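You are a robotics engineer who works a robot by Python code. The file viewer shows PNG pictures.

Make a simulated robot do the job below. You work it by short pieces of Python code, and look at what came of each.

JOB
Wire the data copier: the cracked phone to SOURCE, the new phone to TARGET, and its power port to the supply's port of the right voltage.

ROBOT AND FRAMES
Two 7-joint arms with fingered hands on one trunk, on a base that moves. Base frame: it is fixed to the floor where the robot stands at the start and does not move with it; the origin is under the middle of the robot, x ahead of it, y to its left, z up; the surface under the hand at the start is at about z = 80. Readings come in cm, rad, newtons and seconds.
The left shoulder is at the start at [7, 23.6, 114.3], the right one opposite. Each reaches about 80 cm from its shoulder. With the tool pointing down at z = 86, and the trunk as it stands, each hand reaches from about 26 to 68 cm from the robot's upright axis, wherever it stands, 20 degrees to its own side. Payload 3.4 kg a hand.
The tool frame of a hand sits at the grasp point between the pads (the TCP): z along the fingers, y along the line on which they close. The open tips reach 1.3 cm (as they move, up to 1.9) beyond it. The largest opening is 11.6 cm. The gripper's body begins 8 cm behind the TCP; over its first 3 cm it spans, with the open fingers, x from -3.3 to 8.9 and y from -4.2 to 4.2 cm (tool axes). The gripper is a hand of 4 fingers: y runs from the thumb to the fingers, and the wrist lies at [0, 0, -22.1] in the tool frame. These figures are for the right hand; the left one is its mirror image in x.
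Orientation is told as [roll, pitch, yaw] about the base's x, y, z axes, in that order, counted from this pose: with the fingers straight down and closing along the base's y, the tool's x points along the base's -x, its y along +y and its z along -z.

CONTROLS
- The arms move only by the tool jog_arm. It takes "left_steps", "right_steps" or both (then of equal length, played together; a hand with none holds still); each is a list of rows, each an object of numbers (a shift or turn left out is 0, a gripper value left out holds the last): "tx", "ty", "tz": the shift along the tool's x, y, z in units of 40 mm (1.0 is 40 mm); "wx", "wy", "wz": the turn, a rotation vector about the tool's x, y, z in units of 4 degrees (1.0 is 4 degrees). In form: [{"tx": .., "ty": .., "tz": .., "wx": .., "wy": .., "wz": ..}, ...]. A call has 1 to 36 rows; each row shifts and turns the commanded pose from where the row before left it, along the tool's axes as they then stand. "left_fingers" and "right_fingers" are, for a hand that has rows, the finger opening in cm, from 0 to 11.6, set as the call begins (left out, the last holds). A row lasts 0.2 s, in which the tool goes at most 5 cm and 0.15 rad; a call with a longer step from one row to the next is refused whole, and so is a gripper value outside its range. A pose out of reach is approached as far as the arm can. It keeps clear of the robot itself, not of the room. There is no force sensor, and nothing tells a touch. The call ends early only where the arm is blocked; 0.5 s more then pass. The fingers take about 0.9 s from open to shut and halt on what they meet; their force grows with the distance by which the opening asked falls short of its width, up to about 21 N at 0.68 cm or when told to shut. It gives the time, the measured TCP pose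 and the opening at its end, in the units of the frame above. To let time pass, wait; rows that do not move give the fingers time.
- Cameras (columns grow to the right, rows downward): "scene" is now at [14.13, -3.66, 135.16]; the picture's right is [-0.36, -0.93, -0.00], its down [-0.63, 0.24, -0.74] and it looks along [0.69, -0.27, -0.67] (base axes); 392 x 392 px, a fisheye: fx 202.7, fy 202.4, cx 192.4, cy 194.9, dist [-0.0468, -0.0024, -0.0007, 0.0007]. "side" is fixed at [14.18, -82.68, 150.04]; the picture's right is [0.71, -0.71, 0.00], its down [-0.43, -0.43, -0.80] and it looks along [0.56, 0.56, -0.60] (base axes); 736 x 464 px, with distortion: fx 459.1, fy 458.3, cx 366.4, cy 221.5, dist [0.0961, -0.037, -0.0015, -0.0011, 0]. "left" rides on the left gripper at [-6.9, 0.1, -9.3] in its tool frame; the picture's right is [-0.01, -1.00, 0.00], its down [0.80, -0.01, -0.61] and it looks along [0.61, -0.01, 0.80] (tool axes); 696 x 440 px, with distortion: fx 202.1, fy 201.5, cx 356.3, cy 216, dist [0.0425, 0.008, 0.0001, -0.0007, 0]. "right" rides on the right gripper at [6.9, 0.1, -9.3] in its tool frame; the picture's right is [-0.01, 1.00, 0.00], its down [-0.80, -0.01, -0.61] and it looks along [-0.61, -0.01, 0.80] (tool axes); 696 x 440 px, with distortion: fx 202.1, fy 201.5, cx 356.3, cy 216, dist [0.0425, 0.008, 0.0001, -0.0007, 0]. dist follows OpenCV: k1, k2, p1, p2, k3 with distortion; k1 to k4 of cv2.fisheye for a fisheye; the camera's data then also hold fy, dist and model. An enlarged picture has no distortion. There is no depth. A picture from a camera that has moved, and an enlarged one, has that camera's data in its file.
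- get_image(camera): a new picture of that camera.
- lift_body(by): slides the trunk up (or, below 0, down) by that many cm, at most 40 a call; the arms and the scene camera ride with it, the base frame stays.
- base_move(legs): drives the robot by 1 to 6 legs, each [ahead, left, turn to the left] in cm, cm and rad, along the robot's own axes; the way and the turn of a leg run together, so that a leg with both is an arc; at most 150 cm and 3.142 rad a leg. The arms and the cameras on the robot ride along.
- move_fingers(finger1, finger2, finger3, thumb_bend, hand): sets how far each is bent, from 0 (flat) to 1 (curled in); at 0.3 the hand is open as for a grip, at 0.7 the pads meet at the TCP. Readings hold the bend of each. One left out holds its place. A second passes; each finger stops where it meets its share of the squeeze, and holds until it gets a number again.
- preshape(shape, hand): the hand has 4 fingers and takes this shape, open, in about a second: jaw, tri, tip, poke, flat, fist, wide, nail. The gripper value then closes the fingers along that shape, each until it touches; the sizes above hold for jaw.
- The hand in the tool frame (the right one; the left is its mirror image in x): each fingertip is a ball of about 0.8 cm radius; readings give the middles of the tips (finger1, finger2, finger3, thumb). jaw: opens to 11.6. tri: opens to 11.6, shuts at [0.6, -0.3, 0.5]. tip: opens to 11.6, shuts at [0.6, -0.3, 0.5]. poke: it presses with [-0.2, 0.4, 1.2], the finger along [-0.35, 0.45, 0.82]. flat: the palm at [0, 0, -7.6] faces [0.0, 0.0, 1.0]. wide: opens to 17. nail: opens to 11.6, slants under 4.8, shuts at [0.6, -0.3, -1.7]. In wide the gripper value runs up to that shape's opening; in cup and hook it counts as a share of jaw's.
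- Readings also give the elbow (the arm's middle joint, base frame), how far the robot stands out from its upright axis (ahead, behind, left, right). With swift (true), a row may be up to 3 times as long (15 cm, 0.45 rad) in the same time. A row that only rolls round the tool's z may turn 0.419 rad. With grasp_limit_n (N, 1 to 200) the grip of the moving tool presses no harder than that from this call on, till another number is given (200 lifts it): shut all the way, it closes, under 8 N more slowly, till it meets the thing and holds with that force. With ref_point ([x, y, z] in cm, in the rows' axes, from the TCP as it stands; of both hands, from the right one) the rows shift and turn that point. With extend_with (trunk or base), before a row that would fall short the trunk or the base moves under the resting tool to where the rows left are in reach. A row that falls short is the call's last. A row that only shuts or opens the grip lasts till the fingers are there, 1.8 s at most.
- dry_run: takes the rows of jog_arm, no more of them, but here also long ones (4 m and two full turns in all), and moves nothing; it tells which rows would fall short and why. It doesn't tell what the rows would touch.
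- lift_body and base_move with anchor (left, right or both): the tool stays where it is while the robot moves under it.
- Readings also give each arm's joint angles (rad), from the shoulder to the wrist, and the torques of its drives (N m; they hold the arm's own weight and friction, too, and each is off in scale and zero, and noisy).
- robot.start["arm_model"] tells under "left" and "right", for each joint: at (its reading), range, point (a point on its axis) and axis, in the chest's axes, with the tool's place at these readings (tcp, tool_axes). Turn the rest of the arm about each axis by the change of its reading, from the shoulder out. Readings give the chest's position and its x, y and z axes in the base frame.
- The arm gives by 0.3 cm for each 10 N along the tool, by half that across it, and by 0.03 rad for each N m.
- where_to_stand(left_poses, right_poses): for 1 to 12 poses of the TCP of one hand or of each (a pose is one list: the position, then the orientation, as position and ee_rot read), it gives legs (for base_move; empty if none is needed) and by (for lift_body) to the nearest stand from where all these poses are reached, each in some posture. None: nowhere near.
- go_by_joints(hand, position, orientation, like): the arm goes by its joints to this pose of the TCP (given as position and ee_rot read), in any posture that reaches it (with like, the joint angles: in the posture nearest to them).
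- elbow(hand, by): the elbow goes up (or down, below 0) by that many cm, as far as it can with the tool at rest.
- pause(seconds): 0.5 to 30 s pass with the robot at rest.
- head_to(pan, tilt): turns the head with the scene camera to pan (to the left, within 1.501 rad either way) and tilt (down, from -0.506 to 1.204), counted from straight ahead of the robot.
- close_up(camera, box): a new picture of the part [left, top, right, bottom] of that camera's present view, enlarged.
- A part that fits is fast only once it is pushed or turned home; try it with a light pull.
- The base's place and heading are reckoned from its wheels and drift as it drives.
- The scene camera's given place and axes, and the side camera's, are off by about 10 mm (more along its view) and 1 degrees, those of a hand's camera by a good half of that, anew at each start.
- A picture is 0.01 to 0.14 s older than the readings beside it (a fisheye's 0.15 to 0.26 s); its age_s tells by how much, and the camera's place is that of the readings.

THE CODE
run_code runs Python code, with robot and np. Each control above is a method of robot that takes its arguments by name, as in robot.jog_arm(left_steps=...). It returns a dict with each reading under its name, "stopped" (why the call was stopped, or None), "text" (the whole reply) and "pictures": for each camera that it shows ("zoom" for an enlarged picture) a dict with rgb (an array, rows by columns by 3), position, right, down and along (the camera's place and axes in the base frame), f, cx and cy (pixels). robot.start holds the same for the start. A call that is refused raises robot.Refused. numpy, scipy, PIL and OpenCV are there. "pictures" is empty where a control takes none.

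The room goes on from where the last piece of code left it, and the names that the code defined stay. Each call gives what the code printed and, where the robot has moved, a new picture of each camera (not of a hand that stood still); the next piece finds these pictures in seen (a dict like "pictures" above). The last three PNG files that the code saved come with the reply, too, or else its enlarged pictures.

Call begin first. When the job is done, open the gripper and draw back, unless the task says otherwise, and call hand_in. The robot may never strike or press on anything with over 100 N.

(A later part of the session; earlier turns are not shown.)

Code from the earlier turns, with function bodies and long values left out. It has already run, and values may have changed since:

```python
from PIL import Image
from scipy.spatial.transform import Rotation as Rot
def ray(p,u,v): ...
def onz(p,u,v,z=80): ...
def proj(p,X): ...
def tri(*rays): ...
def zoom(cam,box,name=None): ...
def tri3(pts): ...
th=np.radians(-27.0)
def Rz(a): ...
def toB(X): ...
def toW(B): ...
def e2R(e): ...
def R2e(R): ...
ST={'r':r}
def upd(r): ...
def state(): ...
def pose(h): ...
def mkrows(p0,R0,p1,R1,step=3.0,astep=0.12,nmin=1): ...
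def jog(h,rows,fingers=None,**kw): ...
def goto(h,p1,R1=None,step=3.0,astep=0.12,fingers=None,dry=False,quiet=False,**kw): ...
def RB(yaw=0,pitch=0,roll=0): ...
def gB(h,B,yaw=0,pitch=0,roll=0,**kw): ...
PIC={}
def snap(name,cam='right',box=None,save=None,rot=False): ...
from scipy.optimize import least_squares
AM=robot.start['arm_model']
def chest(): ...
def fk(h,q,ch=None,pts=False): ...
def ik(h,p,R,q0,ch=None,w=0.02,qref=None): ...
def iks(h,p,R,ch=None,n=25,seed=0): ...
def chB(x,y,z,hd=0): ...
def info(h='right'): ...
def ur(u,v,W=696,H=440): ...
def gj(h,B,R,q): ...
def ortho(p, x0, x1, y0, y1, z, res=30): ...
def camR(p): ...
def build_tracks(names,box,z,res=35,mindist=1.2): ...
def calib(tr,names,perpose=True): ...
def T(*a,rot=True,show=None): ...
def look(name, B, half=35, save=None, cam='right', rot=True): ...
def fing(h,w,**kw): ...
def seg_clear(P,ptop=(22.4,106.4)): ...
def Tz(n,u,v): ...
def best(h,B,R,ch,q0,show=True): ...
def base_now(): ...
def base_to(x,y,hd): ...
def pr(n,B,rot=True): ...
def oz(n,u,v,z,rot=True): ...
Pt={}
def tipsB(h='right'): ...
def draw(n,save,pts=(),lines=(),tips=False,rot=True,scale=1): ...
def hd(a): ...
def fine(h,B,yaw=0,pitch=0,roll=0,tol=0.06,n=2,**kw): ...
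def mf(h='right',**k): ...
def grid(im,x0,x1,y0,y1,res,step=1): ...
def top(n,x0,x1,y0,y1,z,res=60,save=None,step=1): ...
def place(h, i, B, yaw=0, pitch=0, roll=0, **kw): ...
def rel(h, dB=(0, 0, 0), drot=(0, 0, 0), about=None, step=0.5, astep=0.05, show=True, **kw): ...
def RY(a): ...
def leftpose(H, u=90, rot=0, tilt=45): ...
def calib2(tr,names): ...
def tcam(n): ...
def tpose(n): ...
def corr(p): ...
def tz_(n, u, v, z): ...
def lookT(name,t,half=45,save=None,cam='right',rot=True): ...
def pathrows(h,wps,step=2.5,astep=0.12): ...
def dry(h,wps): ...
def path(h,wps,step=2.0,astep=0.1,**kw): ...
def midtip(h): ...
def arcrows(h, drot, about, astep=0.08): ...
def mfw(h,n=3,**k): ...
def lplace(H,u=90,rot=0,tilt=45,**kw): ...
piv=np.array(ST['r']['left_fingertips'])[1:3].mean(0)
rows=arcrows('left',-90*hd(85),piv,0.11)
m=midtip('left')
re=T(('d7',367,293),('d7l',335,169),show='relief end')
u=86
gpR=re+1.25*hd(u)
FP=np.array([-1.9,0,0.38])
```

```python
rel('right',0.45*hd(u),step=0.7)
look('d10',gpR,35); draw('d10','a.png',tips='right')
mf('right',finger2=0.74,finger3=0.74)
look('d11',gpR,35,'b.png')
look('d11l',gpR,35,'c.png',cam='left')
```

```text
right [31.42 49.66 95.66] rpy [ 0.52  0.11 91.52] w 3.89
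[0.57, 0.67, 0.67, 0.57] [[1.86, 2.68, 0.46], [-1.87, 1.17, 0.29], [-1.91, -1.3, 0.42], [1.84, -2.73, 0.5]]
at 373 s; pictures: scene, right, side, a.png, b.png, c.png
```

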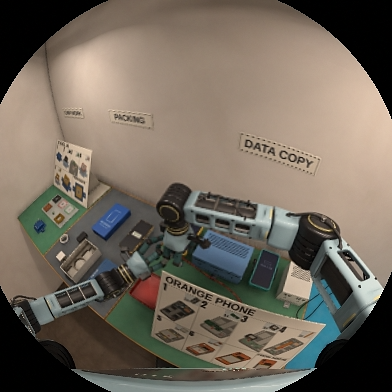

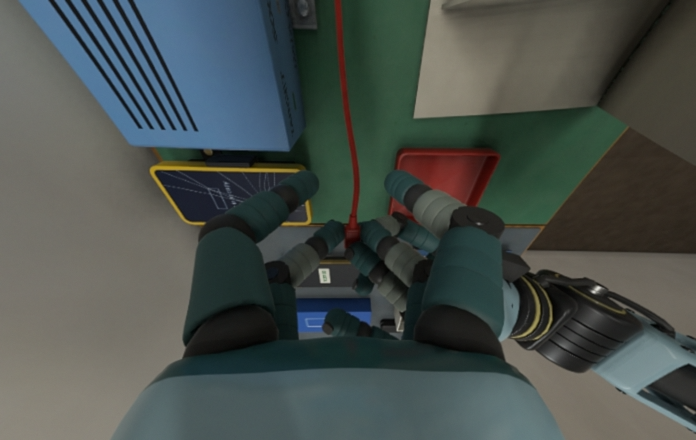

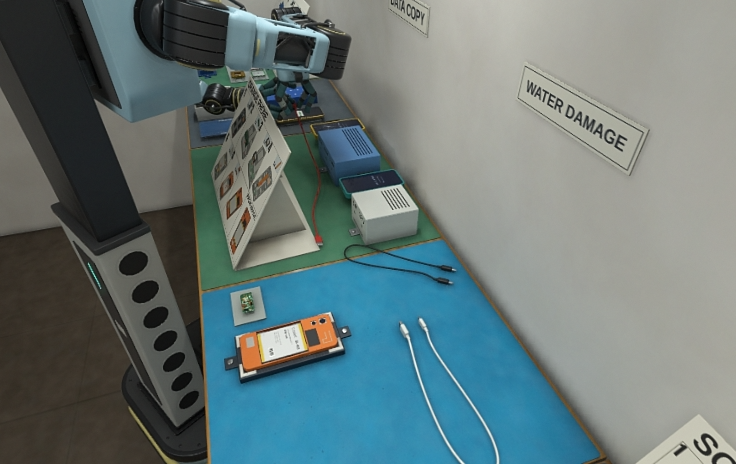

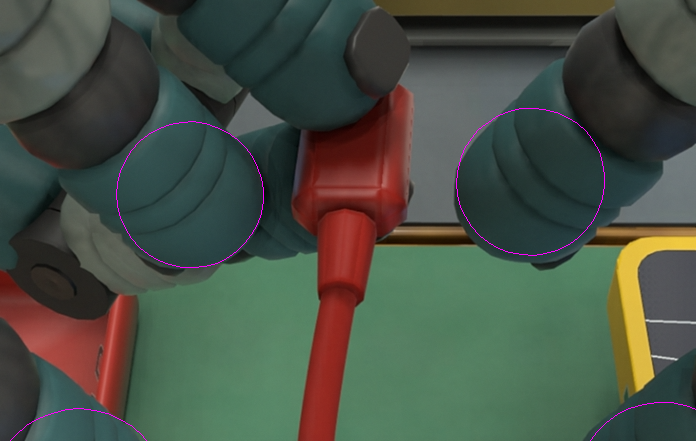

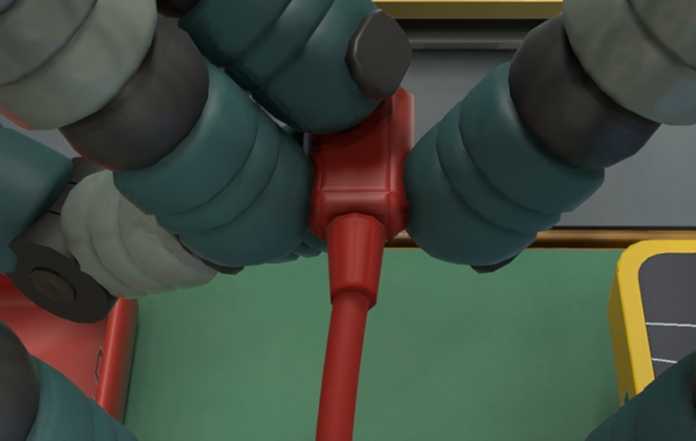

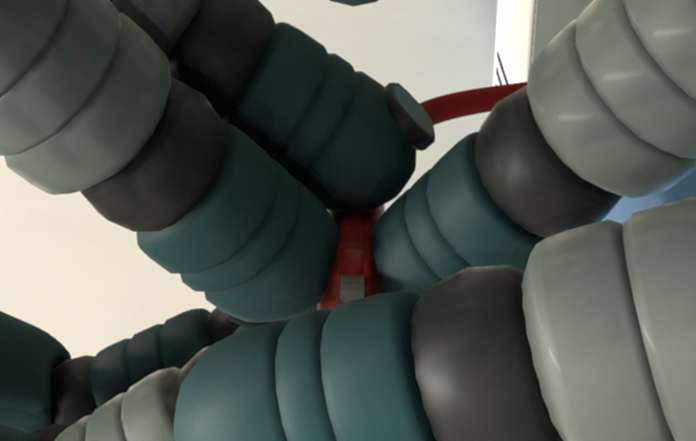

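```python
mf('left',finger2=0.655,finger3=0.655)
rel('left',[0,4,0],step=1.0)
mf('left',finger1=0.4,finger2=0.45,finger3=0.45,thumb_bend=0.4)
rel('left',[0,4,3],step=2)
goto('left',*leftpose([31,60,97],90,-45,35)); goto('left',*leftpose([31,59,95.5],90,0,45)); info('left')
state()
lookT('e1',[-2.3,0,0.4],30,'a.png')
look('e1l',midtip('right')+[0,1.5,0],25,'b.png',cam='left')
print(ST['r']['right_fingertips'])
```

```text
[0.56, 0.65, 0.65, 0.5] [[-1.88, 2.95, 0.5], [1.93, 1.5, 0.47], [1.95, -1.64, 0.49], [-1.89, -3.69, 0.4]]
left [31.35 58.56 95.27] rpy [-90.47  -0.23  68.71] w 5.15
[0.4, 0.46, 0.46, 0.41] [[-1.91, 5.06, 0.42], [1.93, 4.27, 0.54], [1.94, -4.27, 0.5], [-1.85, -5.06, 0.45]]
left [31.14 62.55 98.32] rpy [-90.36  -0.23  68.6 ] w 8.79
left at B [31.7  61.72 96.56] err [ 0.13 -0.17  0.07] ang err 0.40 deg w 8.78
left at B [31.73 61.47 96.08] err [1.02 0.38 1.61] ang err 41.54 deg w 8.78
q [1.82, 0.744, -2.58, 1.546, -2.84, -0.576, 1.651] elbow [ -1.78  73.37 131.51] chest [ -6.72  24.06 128.27] clear [25.8 37.8]
[[1.86, 2.68, 0.46], [-1.87, 1.17, 0.29], [-1.91, -1.3, 0.42], [1.84, -2.73, 0.5]]
at 382 s; pictures: scene, left, side, a.png, b.png
```

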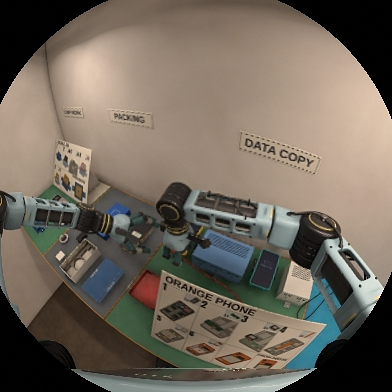

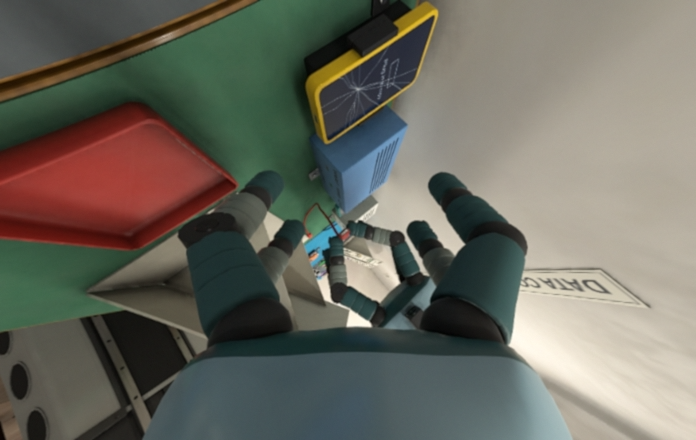

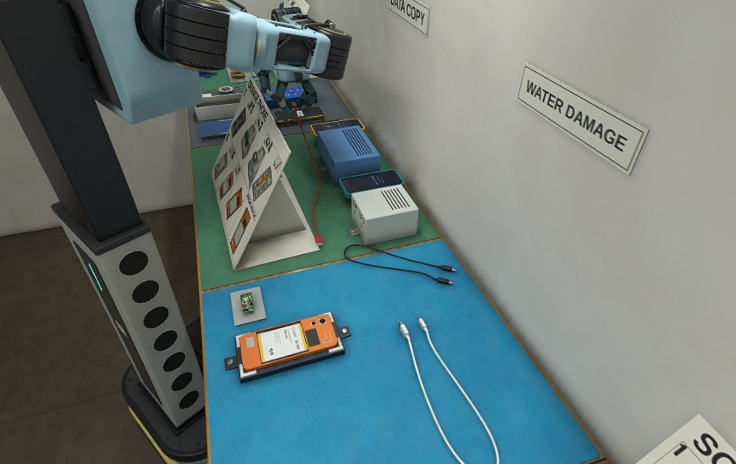

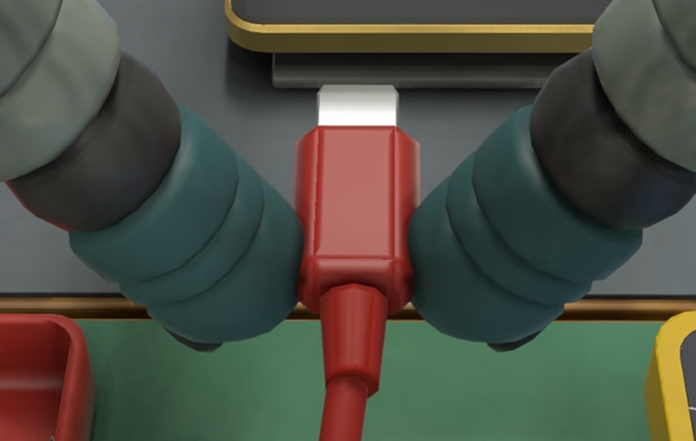

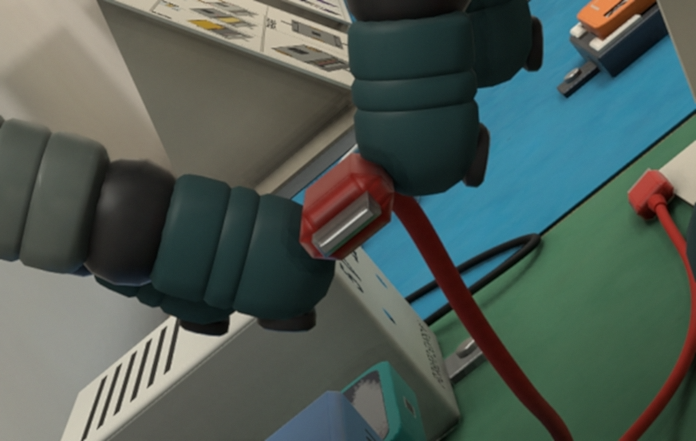

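```python
rel('left',[-8,10,12],step=3); info('left')
p,R=leftpose([25,70,106],90,0,45)
q,e=ik('left',p,R,np.array([1.4,0.7,-1.7,1.2,-0.8,1.3,-0.3]),w=0.05);print(q,e)
gj('left',toB(p),R,q)
goto('left',*leftpose([31.3,59,95],90,0,45)); info('left'); state()
lookT('e2',[-2.3,0,0.4],30,'a.png')
look('e2l',midtip('right')+[0,1.5,0],20,'b.png',cam='left')
```

```text
left [31.64 61.73 96.21] rpy [-47.1   27.16  65.27] w 8.78
q [1.826, 0.749, -2.583, 1.546, -2.843, -0.581, 1.655] elbow [ -2.1   73.25 131.4 ] chest [ -6.7   24.06 128.27] clear [26.  37.8]
[ 1.49  0.78 -1.71  0.9  -0.78  1.7  -0.4 ] 0.00014572795196334855
None [ 25.03  71.73 104.89]
q [1.504, 0.796, -1.721, 0.922, -0.766, 1.693, -0.403] elbow [ -2.05  73.4  126.06] chest [ -6.6   24.14 128.08] clear [36.8 36.4]
left at B [31.16 60.42 94.09] err [-0.23 -0.15  0.12] ang err 0.03 deg w 8.74
q [1.295, 0.543, -1.716, 0.901, -0.791, 1.393, -0.351] elbow [  2.88  69.72 120.93] chest [ -6.58  24.11 128.08] clear [25.8 30.5]
at 388 s; pictures: scene, left, side, a.png, b.png
```

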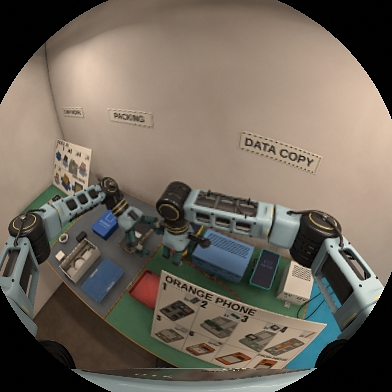

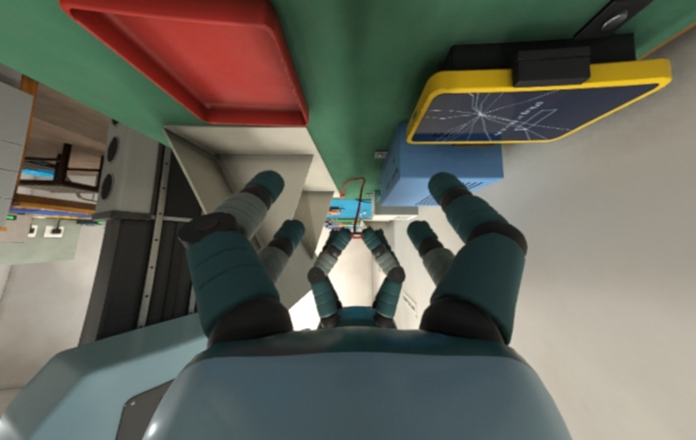

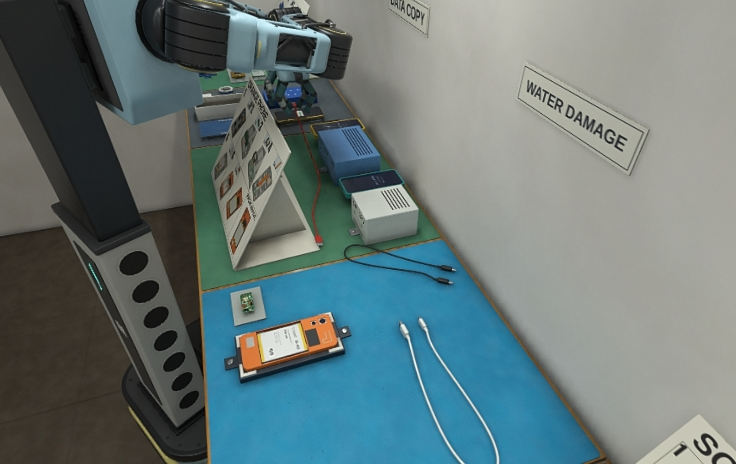

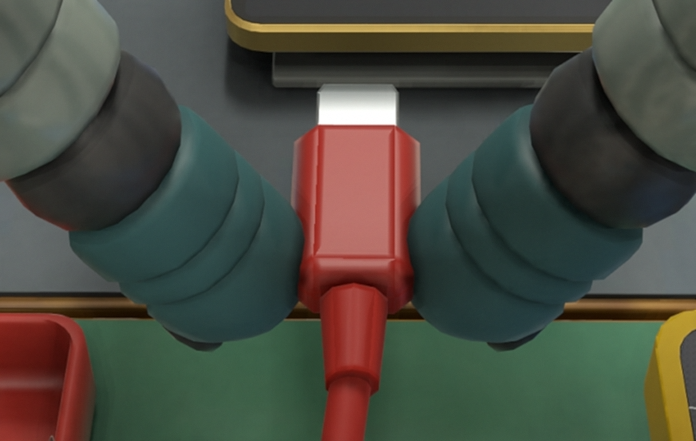

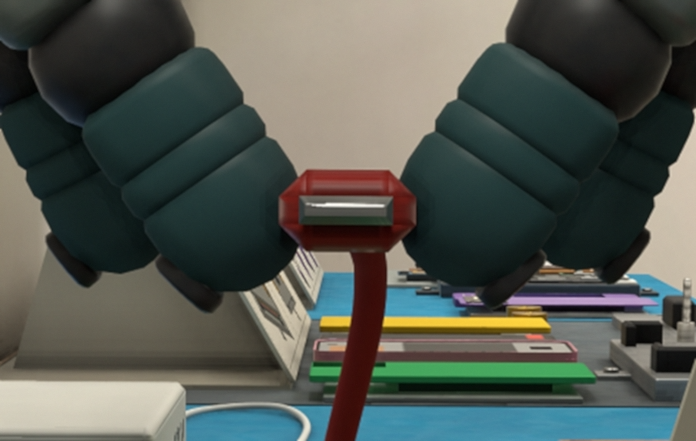

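```python
def plugmodel(kind):
    if kind=='C': d=dict(Lt=0.67,Wt=0.83,Tt=0.25,tap=0.15,Wn=0.75,Tn=0.09,Lb=2.15,Wb=1.25,Tb=0.72,ch=0.23)
    elif kind=='A': d=dict(Lt=1.0,Wt=1.2,Tt=0.45,tap=0.2,Wn=1.1,Tn=0.15,Lb=2.25,Wb=1.65,Tb=0.92,ch=0.25)
    return d
def plugpts(d):
    P={}
    for s,sn in((1,'L'),(-1,'R')):
        for t,tn in((1,'T'),(-1,'B')):
            P['nose'+tn+sn]=[0,s*d['Wn']/2,t*d['Tn']/2]
            P['tap'+tn+sn]=[-d['tap'],s*d['Wt']/2,t*d['Tt']/2]
            P['root'+tn+sn]=[-d['Lt'],s*d['Wt']/2,t*d['Tt']/2]
            P['bf'+tn+sn]=[-d['Lt']-d['ch'],s*(d['Wb']/2-d['ch']),t*d['Tb']/2]
            P['br'+tn+sn]=[-d['Lt']-d['Lb']+d['ch'],s*(d['Wb']/2-d['ch']),t*d['Tb']/2]
    return {k:np.array(v) for k,v in P.items()}
def pluglines(d):
    P=plugpts(d);L=[]
    for a in('nose','tap','bf','br'):
        L+=[(P[a+'TL'],P[a+'TR'])]
    for a in('nose','tap'):
        L+=[(P[a+'BL'],P[a+'BR']),(P[a+'TL'],P[a+'BL']),(P[a+'TR'],P[a+'BR'])]
    for c in('TL','TR','BL','BR'): L+=[(P['nose'+c],P['tap'+c]),(P['tap'+c],P['root'+c])]
    for c in('TL','TR'): L+=[(P['bf'+c],P['br'+c])]
    return L
RP0=np.diag([-1.,1,-1])   # plug axes in the right tool frame when square
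def prj(p,X):
    d=np.atleast_2d(X)-p['position'];zz=d@p['along'];H,W=p['rgb'].shape[:2]
    return np.stack([W-1-(p['cx']+p['f']*(d@p['right'])/zz),H-1-(p['cy']+p['f']*(d@p['down'])/zz)],1)
def fitplug(d,nr,obsr,nl=None,obsl=None,free=(),zprior=None,x0=(-4.2,0,0.4,0,0,0),angprior=None):
    tp,tR=tpose(nr);cr=tcam(nr);cl=corr(PIC[nl]) if nl else None
    def res(x):
        dd=dict(d);dd.update({k:x[9+i] for i,k in enumerate(free)});P=plugpts(dd)
        R=RP0@Rot.from_euler('xyz',x[3:6],degrees=True).as_matrix()
        r=[(prj(cr,x[:3]+R@P[k])[0]-uv) for k,uv in obsr.items()]
        if nl: r+=[(prj(cl,tp+tR@(x[:3]+R@P[k])+x[6:9])[0]-uv) for k,uv in obsl.items()]
        r+=[x[6:9]/0.1,np.array([(x[9+i]-d[k])/0.05 for i,k in enumerate(free)])]
        if zprior is not None: r+=[[(x[2]-zprior[0])/zprior[1]]]
        if angprior is not None: r+=[(x[3:6]-np.array(angprior[0]))/np.array(angprior[1])]
        return np.concatenate(r)
    s=least_squares(res,np.r_[x0,0,0,0,[d[k] for k in free]]);x=s.x
    sd=np.sqrt(np.diag(np.linalg.inv(s.jac.T@s.jac)))
    print('nose in tool',x[:3],'+-',sd[:3],'rpy',x[3:6],'+-',sd[3:6],'off',x[6:9],{k:round(x[9+i],3) for i,k in enumerate(free)},'rms %.2f'%np.sqrt(np.mean(s.fun**2)))
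    dd=dict(d);dd.update({k:x[9+i] for i,k in enumerate(free)})
    return x[:3],RP0@Rot.from_euler('xyz',x[3:6],degrees=True).as_matrix(),dd
dC=plugmodel('C')
obsr=dict(noseTL=(322,84),noseTR=(394,85),tapTL=(317,93),tapTR=(398,94),bfTL=(319,126),bfTR=(395,127),brTL=(316,256),brTR=(392,257))
obsl=dict(tapTR=(299,196),tapTL=(392,197),tapBR=(299,224),tapBL=(392,225),bfTR=(305,170),bfTL=(389,171),bfBR=(305,250),bfBL=(389,252),noseTR=(304,205),noseTL=(387,206))
nt,nR,dC=fitplug(dC,'e2',obsr,'e2l',obsl,free=('Lt','Wt','Tt','tap','Wn','Lb','Wb','Tb','ch'))
def drawplug(n,save,nt,nR,d,nr=None,extra=(),scale=1):
    tp,tR=tpose(nr or n); L=[(toB(tp+tR@(nt+nR@a)),toB(tp+tR@(nt+nR@b))) for a,b in pluglines(d)]
    return draw(n,save,lines=L+list(extra),scale=scale)
drawplug('e2','a.png',nt,nR,dC); drawplug('e2l','b.png',nt,nR,dC,'e2')
```

```text
nose in tool [-4.14 -0.12  0.39] +- [0.07 0.01 0.06] rpy [-0.67 -2.42 -2.17] +- [0.31 0.4  0.17] off [0.01 0.03 0.14] {'Lt': np.float64(0.652), 'Wt': np.float64(0.814), 'Tt': np.float64(0.242), 'tap': np.float64(0.204), 'Wn': np.float64(0.727), 'Lb': np.float64(2.141), 'Wb': np.float64(1.24), 'Tb': np.float64(0.722), 'ch': np.float64(0.251)} rms 0.73
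at 388 s; pictures: a.png, b.png
```

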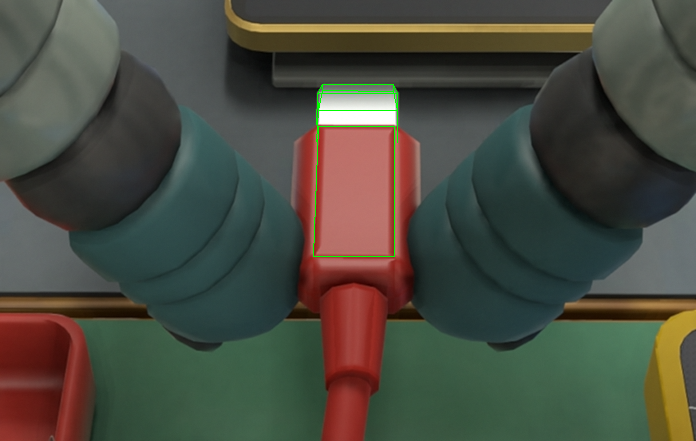

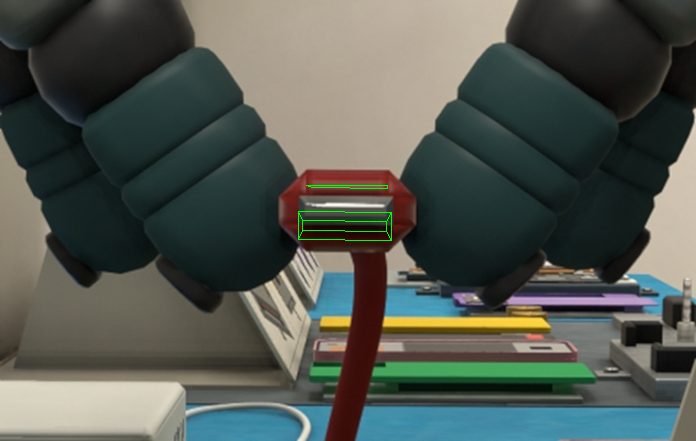

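```python
mf('left',finger1=0.35,finger2=0.35,finger3=0.35,thumb_bend=0.35)
pv,Rv=leftpose([30,68,91],108,0,42)
q,e=ik('left',pv,Rv,np.array(ST['r']['left_joint angles']),w=0.05);print(q,e)
goto('left',*leftpose([29,68,95],108,0,42)); goto('left',pv,Rv); info('left')
FY=0.3
def plugpose(noseB,yaw=None,pitch=0,roll=0):
    # tool pose that puts the nose at noseB with the plug level along the port's axis
    Rp=Rz(th)@Rot.from_euler('xyz',[roll,pitch,FY if yaw is None else yaw],degrees=True).as_matrix()
    R=Rp@nR.T; return toW(noseB)-R@nt,R
p1,R1=plugpose(Pt['yel']+[-1.5,0,0]); print(toB(p1))
path('right',[([31.3,54,91],90),([31.2,55.7,89.5],45),(toB(p1)+[0,0,5],R1)])
goto('right',p1,R1,step=1.0); goto('right',p1,R1); state(); info()
def portlines(c,w,h):
    c=np.array(c);a=[c+[0,s*w/2,t*h/2] for s,t in((1,1),(-1,1),(-1,-1),(1,-1))]; return [(a[i],a[(i+1)%4]) for i in range(4)]
look('i1',Pt['yel']+[-1.3,0,0],30); drawplug('i1','a.png',nt,nR,dC,extra=portlines(Pt['yel'],0.9,0.32))
look('i1l',Pt['yel']+[-1,0,0],20,cam='left'); drawplug('i1l','b.png',nt,nR,dC,'i1',extra=portlines(Pt['yel'],0.9,0.32))
```

```text
[0.35, 0.35, 0.35, 0.35] [[-1.95, 5.83, 0.5], [1.89, 5.76, 0.5], [1.9, -5.88, 0.49], [-1.92, -5.9, 0.45]]
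[ 1.22  0.65 -1.7   0.77 -0.75  1.28 -0.34] 1.7585490419721914e-05
left at B [28.49 69.59 94.03] err [ 0.   -0.04 -0.03] ang err 0.32 deg w 10.29
left at B [29.59 69.59 90.17] err [ 0.09 -0.09  0.11] ang err 0.29 deg w 10.29
q [1.206, 0.661, -1.677, 0.785, -0.771, 1.281, -0.344] elbow [ -0.05  71.01 119.56] chest [ -6.71  24.14 128.23] clear [30.4 32.6]
[31.19 55.65 84.43]
right [31.16 55.85 89.37] rpy [0.63 2.06 2.82] | []
q [1.124, -0.239, -1.408, 0.749, 1.117, -1.422, -0.14] elbow [ 26.71  25.65 117.33] chest [ -6.72  24.2  128.22] clear [11.8 12.2]
right at B [31.29 55.63 84.37] err [ 0.07 -0.07 -0.06] ang err 0.26 deg w 3.88
right at B [31.21 55.66 84.53] err [ 0.02 -0.01  0.1 ] ang err 0.30 deg w 3.88
q [1.1, -0.332, -1.552, 0.518, 1.234, -1.265, -0.222] elbow [ 24.15  27.17 116.71] chest [ -6.69  24.1  127.97] clear [ 9.1 10.8]
at 400 s; pictures: scene, right, left, side, a.png, b.png
```

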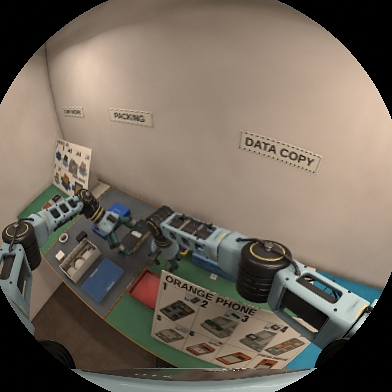

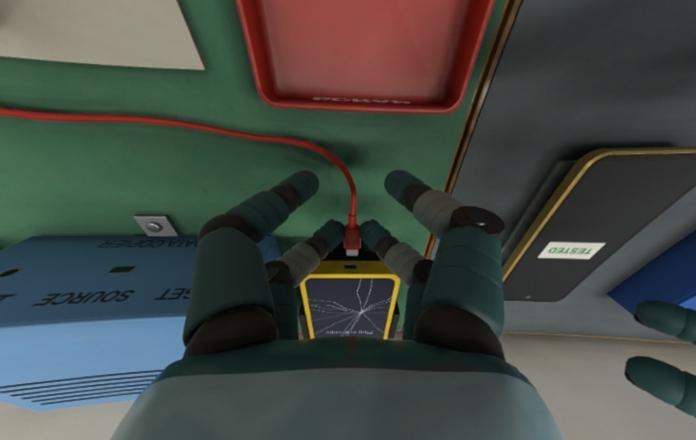

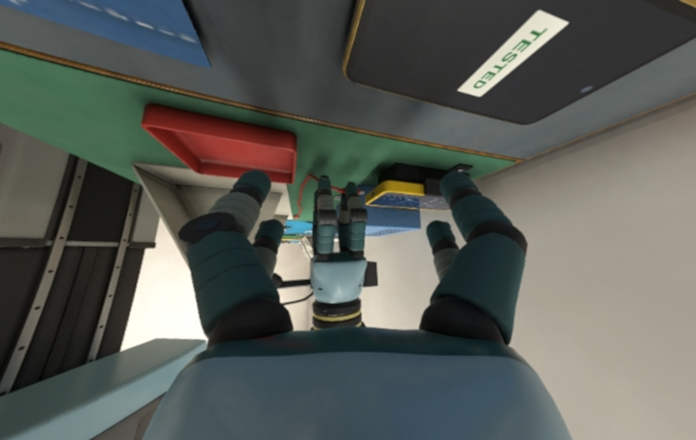

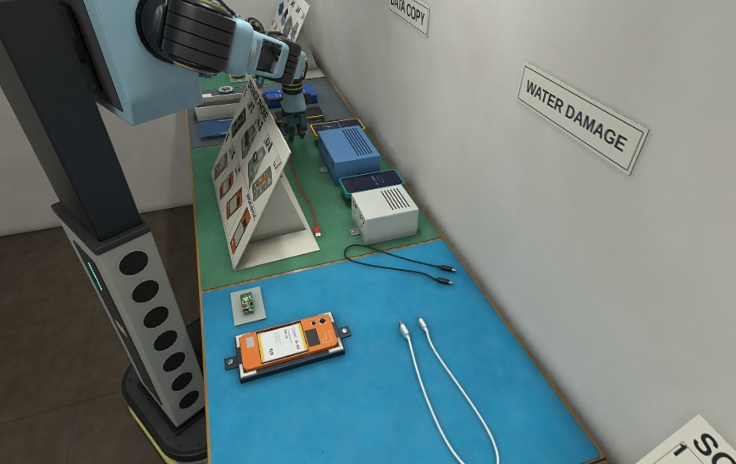

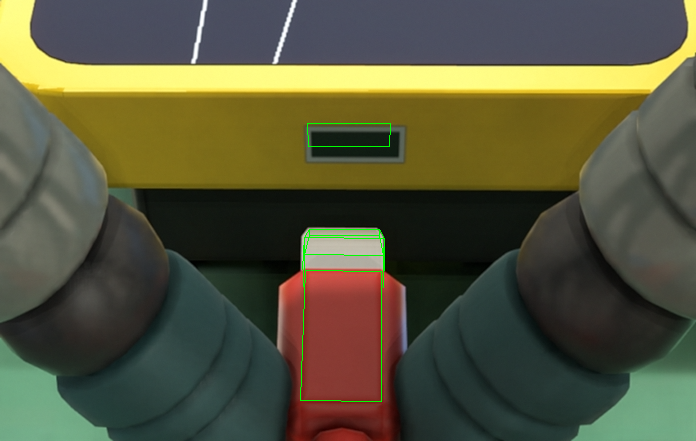

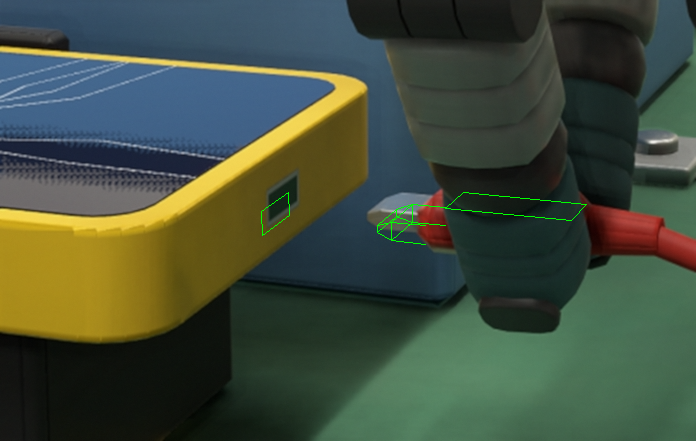

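```python
def offs(nr,nl,port_r,port_l,nose_r,nose_l,dz=0.045):
    a=T((nr,*port_r),(nl,*port_l),show='port'); b=T((nr,*nose_r),(nl,*nose_l),show='nose top edge')
    d=a-(b-[0,0,dz]); print('port - nose',d); return d
d=offs('i1','i1l',(355.5,144.5),(282.5,197),(343,228),(382,203))
print(toB(tpose('i1')[0]+tpose('i1')[1]@nt))
# port size and face direction from the right picture
def onx(n,u,v,x):
    p=corr(PIC[n]);H,W=p['rgb'].shape[:2];o,dd=ray(p,*ur(u,v,W,H));o=toB(o);dd=dd@Rz(th);return o+dd*(x-o[0])/dd[0]
for uv in[(311,132),(400,131),(311,157),(400,157)]: print(onx('i1',*uv,36.75))
a=oz('i1',100,64,84.77);b=oz('i1',620,64,84.77);print('face yaw',np.degrees(np.arctan2(-(a-b)[0],(a-b)[1])))
Rn=Rz(th).T@tpose('i1')[1]@nR; print('plug rpy',Rot.from_matrix(Rn).as_euler('xyz',degrees=True))
print(robot.dry_run(right_steps=mkrows(*pose('right'),pose('right')[0]+Rz(th)@[2.8,0,0],pose('right')[1],0.5))['text'])
```

```text
port [36.68 55.65 84.  ] [0.11 0.11]
nose top edge [35.26 55.76 84.11] [0.09 0.09]
port - nose [ 1.42 -0.11 -0.06]
[35.26 55.74 83.93]
[36.75 56.14 83.97]
[36.75 55.17 83.99]
[36.75 56.14 83.62]
[36.75 55.16 83.62]
face yaw 0.2177718556170372
plug rpy [0.23 0.04 0.2 ]
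right hand would fall short: row 2, 3, 4, 5, 6 (row 2: the arm would meet the robot's body; short by 0.5 cm and 0.0 rad; the last pose is in reach with the trunk moved by -5.0 cm; with extend_with the robot looks for a place from which the rows are in reach)
right fingertips at the last pose, as now bent (base frame): [[92.4, 24.4, 84.2], [95.2, 21.5, 84.1], [94.3, 19.3, 84.0], [90.2, 19.5, 84.1]]
at 400 s; pictures: scene, side
```

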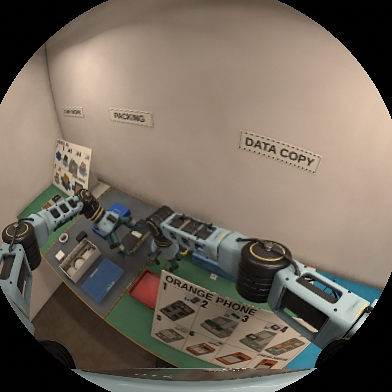

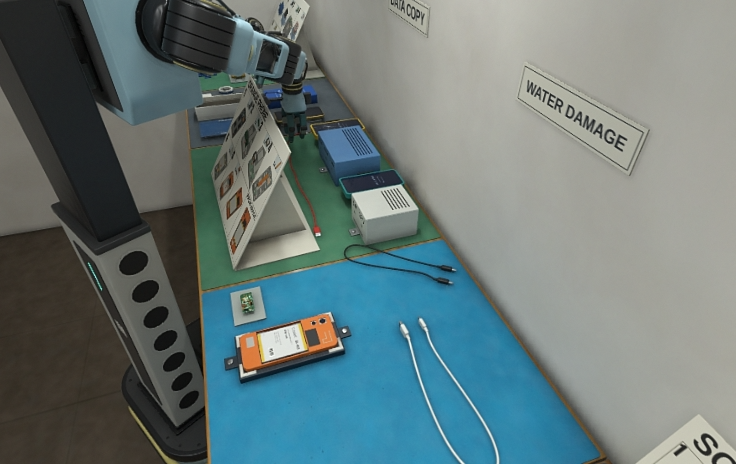

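```python
r=upd(robot.lift_body(by=-3.5,anchor='both')); print(r['stopped']); info(); info('left')
r=upd(robot.elbow(hand='right',by=5)); print(r['stopped']); info()
print(robot.dry_run(right_steps=mkrows(*pose('right'),pose('right')[0]+Rz(th)@[2.8,0,0],pose('right')[1],0.5))['text'])
rel('right',[0.7,-0.1,-0.06]); state()
def views(n,P,half=22,halfl=20):
    look(n,P+[-0.5,0,0],half,'a.png'); look(n+'l',P+[-0.5,0,0],halfl,'b.png',cam='left')
views('i2',Pt['yel'])
```

```text
None
q [1.18, -0.248, -1.585, 0.703, 1.304, -1.33, -0.133] elbow [ 26.73  25.96 114.7 ] chest [ -6.6   24.25 124.48] clear [9.5 9.9]
q [1.309, 0.735, -1.745, 0.923, -0.744, 1.271, -0.272] elbow [ -1.05  72.1  118.21] chest [ -6.6   24.25 124.48] clear [31.2 32.7]
None
q [1.442, -0.325, -2.187, 0.714, 1.998, -1.101, -0.147] elbow [ 26.79  27.91 119.6 ] chest [ -6.69  24.11 124.36] clear [10.8 14.1]
every row is in reach
right fingertips at the last pose, as now bent (base frame): [[92.4, 24.5, 84.1], [95.3, 21.5, 84.1], [94.3, 19.3, 84.0], [90.2, 19.6, 84.1]]
right [31.88 55.55 84.53] rpy [0.63 2.81 2.31] w 3.88
at 404 s; pictures: scene, right, side, a.png, b.png
```

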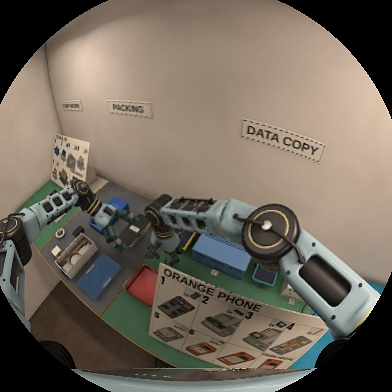

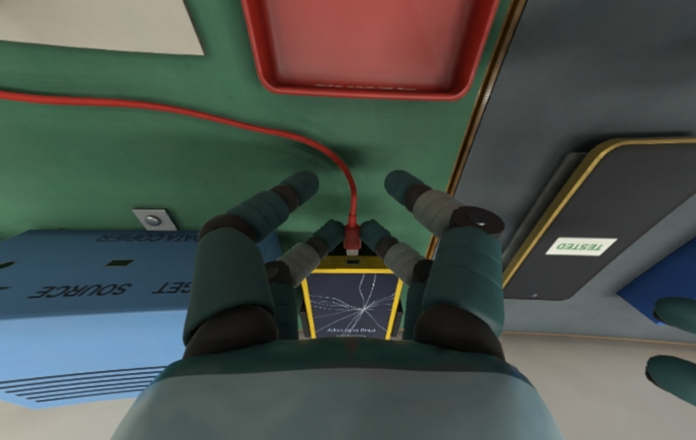

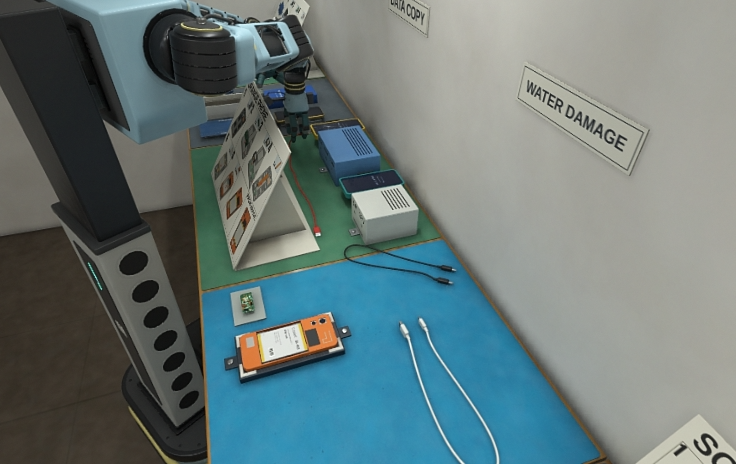

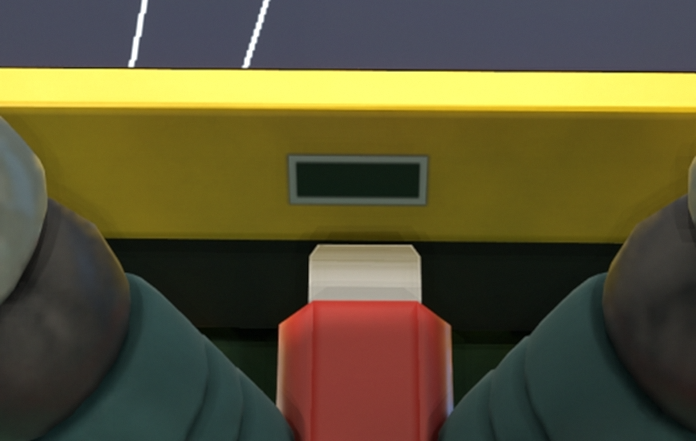

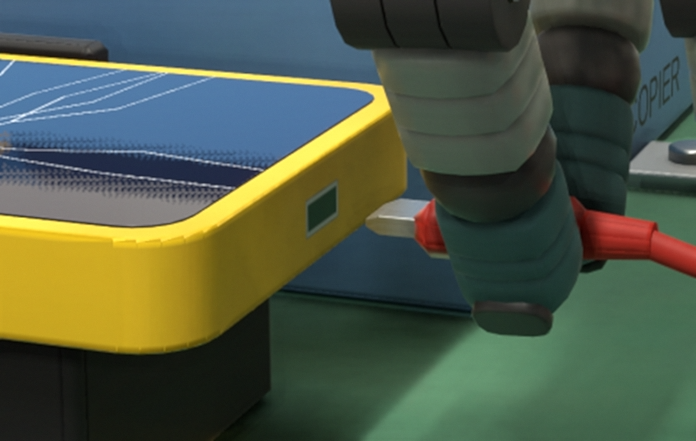

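```python
d=offs('i2','i2l',(358.5,180.5),(322,210),(365,245),(379.5,208.5))
rel('right',d-[0.22,0,0],step=0.3); state()
views('i3',Pt['yel'])
```

```text
port [36.69 55.64 83.94] [0.01 0.01]
nose top edge [35.9  55.58 84.02] [0.01 0.01]
port - nose [ 0.78  0.06 -0.03]
right [32.34 55.72 84.45] rpy [0.57 2.81 2.42] w 3.88
at 405 s; pictures: scene, right, side, a.png, b.png
```

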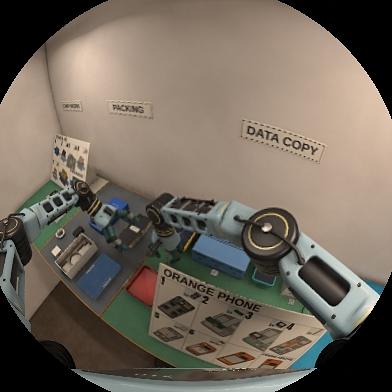

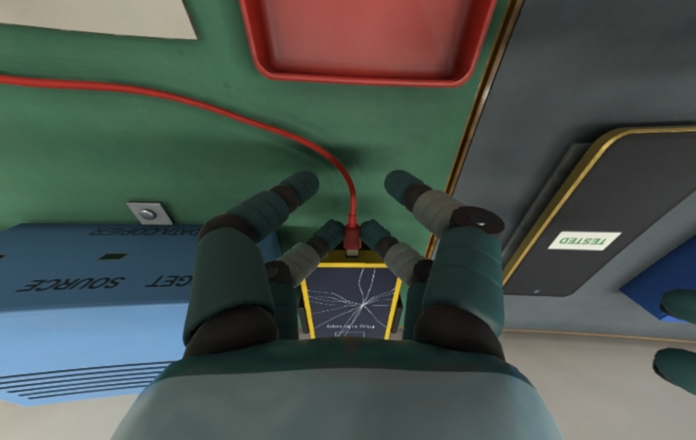

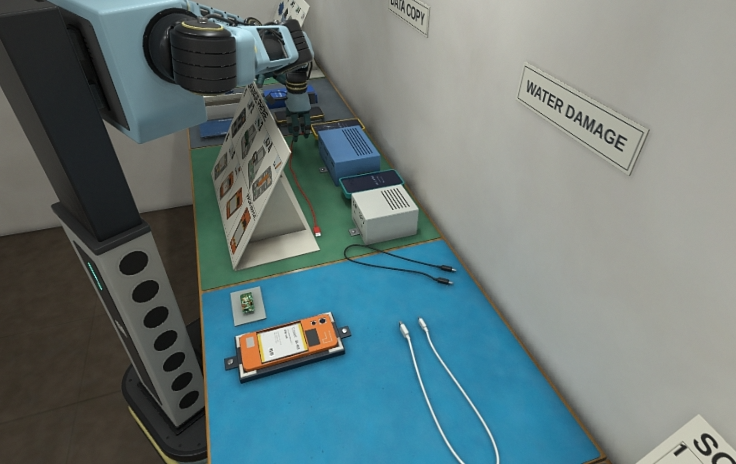

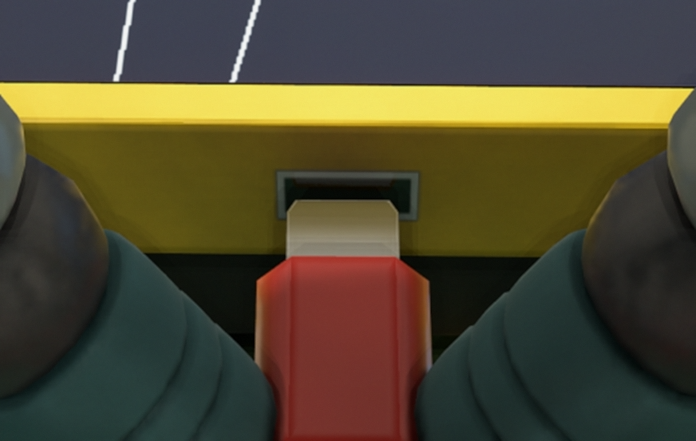

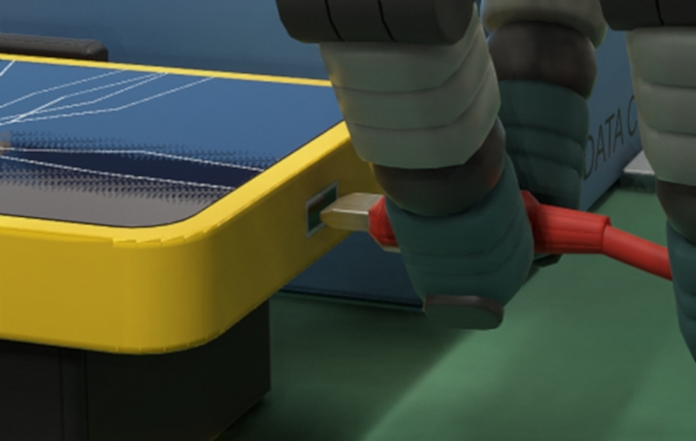

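```python
d=offs('i3','i3l',(348,196),(322,210),(343,200),(332.5,204.5))
rel('right',[0.0,d[1],d[2]]); rel('right',[0.5,0,0],step=0.15); state()
print(ST['r']['right_joint torques'],ST['r']['right_fingertips'])
views('i4',Pt['yel'])
```

```text
port [36.61 55.72 83.92] [0.07 0.07]
nose top edge [36.45 55.76 84.03] [0.07 0.07]
port - nose [ 0.16 -0.03 -0.06]
right [32.38 55.6  84.5 ] rpy [0.57 2.69 2.31] w 3.88
right [32.75 55.69 84.4 ] rpy [0.63 2.81 2.42] w 3.88
[11.95, -0.41, 2.92, -3.78, -0.54, 0.03, -0.08] [[1.86, 2.68, 0.46], [-1.87, 1.17, 0.29], [-1.91, -1.3, 0.42], [1.84, -2.73, 0.5]]
at 407 s; pictures: scene, side, a.png, b.png
```

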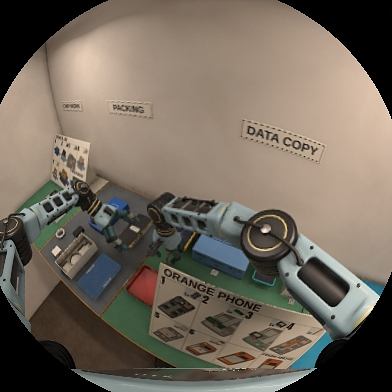

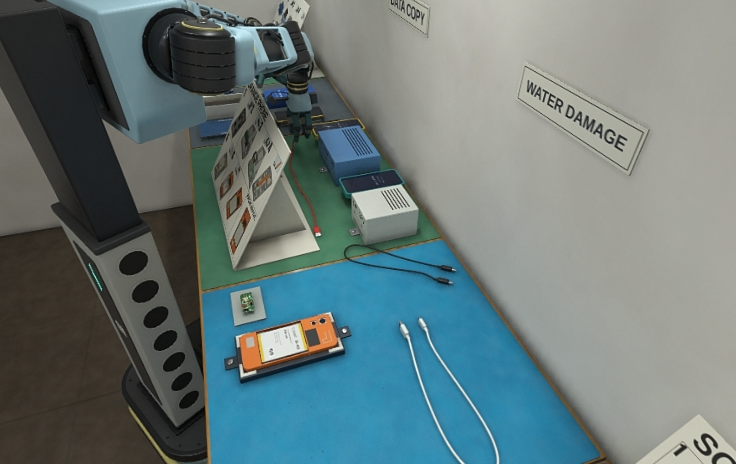

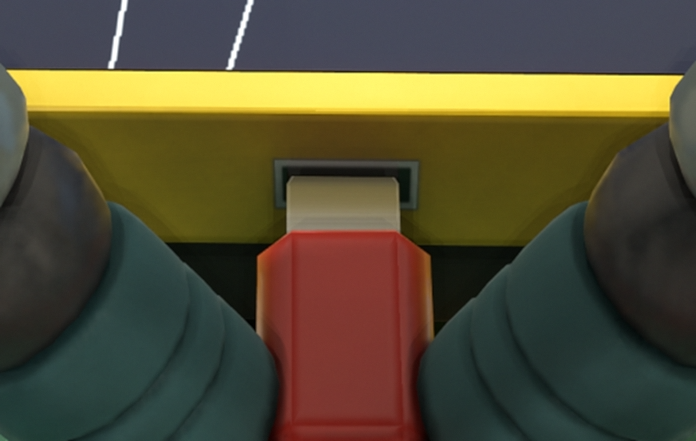

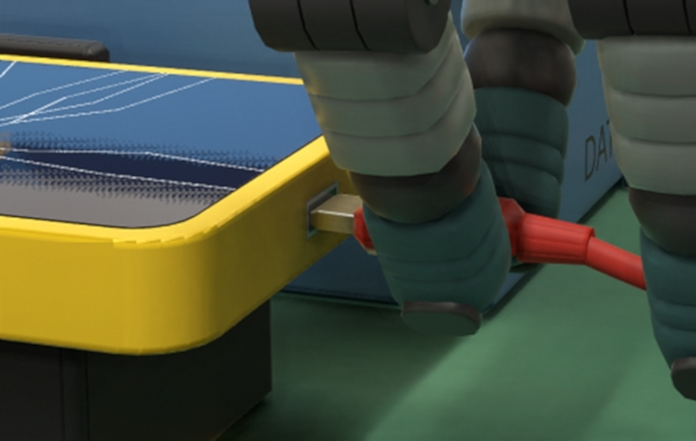

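```python
def force(h='right'):
    # horizontal force that the hand exerts, from the two wrist bend joints (tool about upright)
    r=ST['r'];q=np.array(r[h+'_joint angles']);m=AM[h];cp,cR=chest();R=np.eye(3);ax=[]
    for i in range(7):
        a=np.array(m['axis'][i]);a=a/np.linalg.norm(a);ax.append(cR@R@a);R=R@Rot.from_rotvec(a*(q[i]-m['at'][i])).as_matrix()
    tp,tR,P=fk(h,q,pts=True);c=tp+tR@[-1.9,0,0.4]
    J=np.array([np.cross(ax[i],(c-P[i])/100)@Rz(th) for i in (4,5)])[:,:2]
    return np.linalg.solve(J,np.array(r[h+'_joint torques'])[4:6])
print(force())
ims=[]
for i in range(2):
    rel('right',[0.3,-0.01,0.0],step=0.15); state(); print('F',force(),ST['r']['right_fingertips'][1:3])
    views('i5',Pt['yel']); ims.append(np.hstack([PIC['i5']['rgb'][::-1,::-1][60:380,170:530],PIC['i5l']['rgb'][::-1,::-1][60:380,240:640]]))
Image.fromarray(np.vstack(ims)).save('a.png')
```

```text
[ 2.62 -0.33]
right [32.78 55.66 84.42] rpy [0.69 2.98 2.36] w 3.88
F [3.95 0.01] [[-1.87, 1.17, 0.29], [-1.91, -1.3, 0.42]]
right [33.51 55.48 84.42] rpy [0.63 2.86 2.31] w 3.88
F [ 0.71 -0.2 ] [[-1.87, 0.91, 0.3], [-1.92, -0.91, 0.34]]
at 412 s; pictures: scene, right, side, b.png, a.png
```

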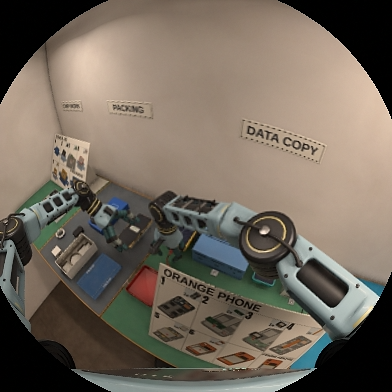

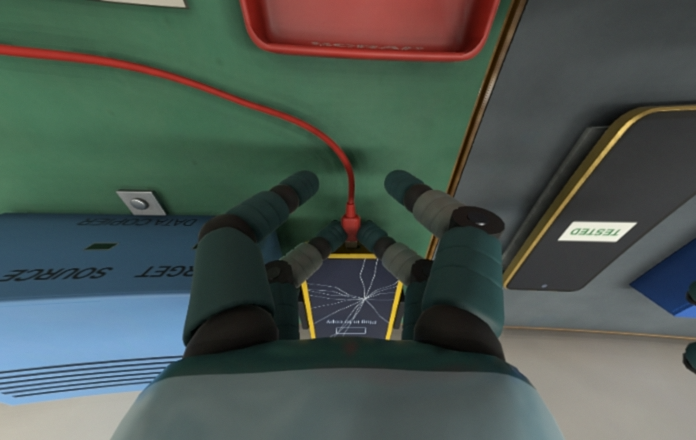

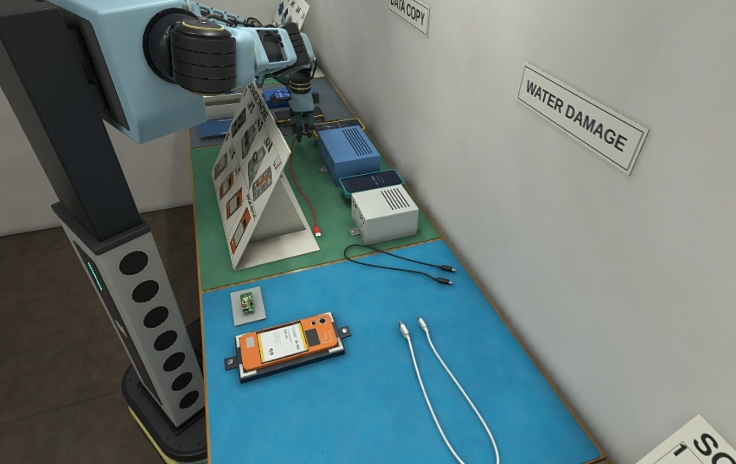

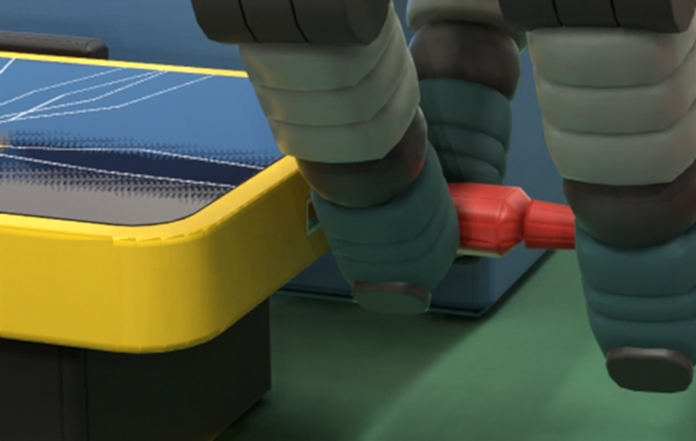

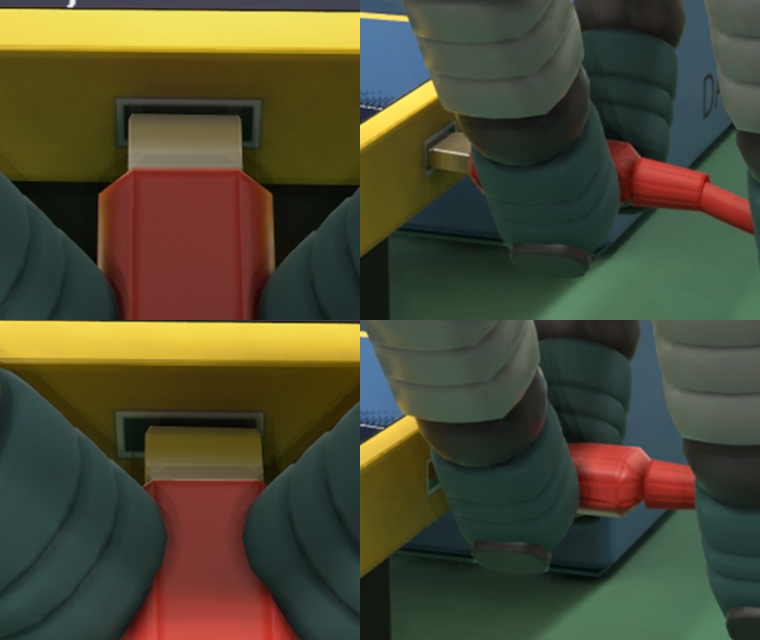

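```python
lookT('j1',[-1.9,0,0.4],30); draw('j1','a.png',tips=True)
look('j1l',Pt['yel']+[-1.8,0,0],20,cam='left'); draw('j1l','b.png',tips='right')
print(ST['r']['text'])
```

```text
clock: 410.3
left_position: [95.43, 35.64, 90.03]
left_ee_rot: [-0.003, 0.732, 1.405]
left_gripper_width: 10.29
left_shape: fingers
left_bend: [0.35, 0.35, 0.35, 0.35]
left_fingertips: [[-1.95, 5.83, 0.5], [1.83, 5.97, 0.49], [1.86, -5.94, 0.52], [-1.92, -5.9, 0.45]]
left_joint angles: [1.311, 0.737, -1.745, 0.927, -0.744, 1.272, -0.269]
left_joint torques: [13.24, 1.36, 4.3, -0.52, 0.49, 0.17, 0.06]
left_elbow: [69.46, 52.07, 118.42]
right_position: [92.55, 21.22, 84.42]
right_ee_rot: [0.011, 0.048, -0.431]
right_gripper_width: 3.88
right_shape: fingers
right_bend: [0.57, 0.7, 0.7, 0.57]
right_fingertips: [[1.86, 2.68, 0.46], [-1.87, 0.91, 0.3], [-1.92, -0.91, 0.34], [1.84, -2.73, 0.5]]
right_joint angles: [1.37, -0.33, -2.107, 0.565, 1.925, -1.159, -0.248]
right_joint torques: [11.47, -1.48, 3.56, -3.0, -0.15, -0.01, -0.08]
right_elbow: [74.03, -0.22, 118.17]
trunk travel left (down, up): [-75.3, 18.7]
robot x, y, heading: [42.12, 11.26, 0.032]
stands out: [61.8, 26.3, 46.6, 30.1]
chest position: [42.52, 11.63, 124.34]
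chest axes: [[0.9996, 0.0277, -0.0031], [-0.0277, 0.9996, -0.0017], [0.0031, 0.0018, 1.0]]
head pan, tilt: [-0.002, 0.75]
at 413 s; pictures: a.png, b.png
```

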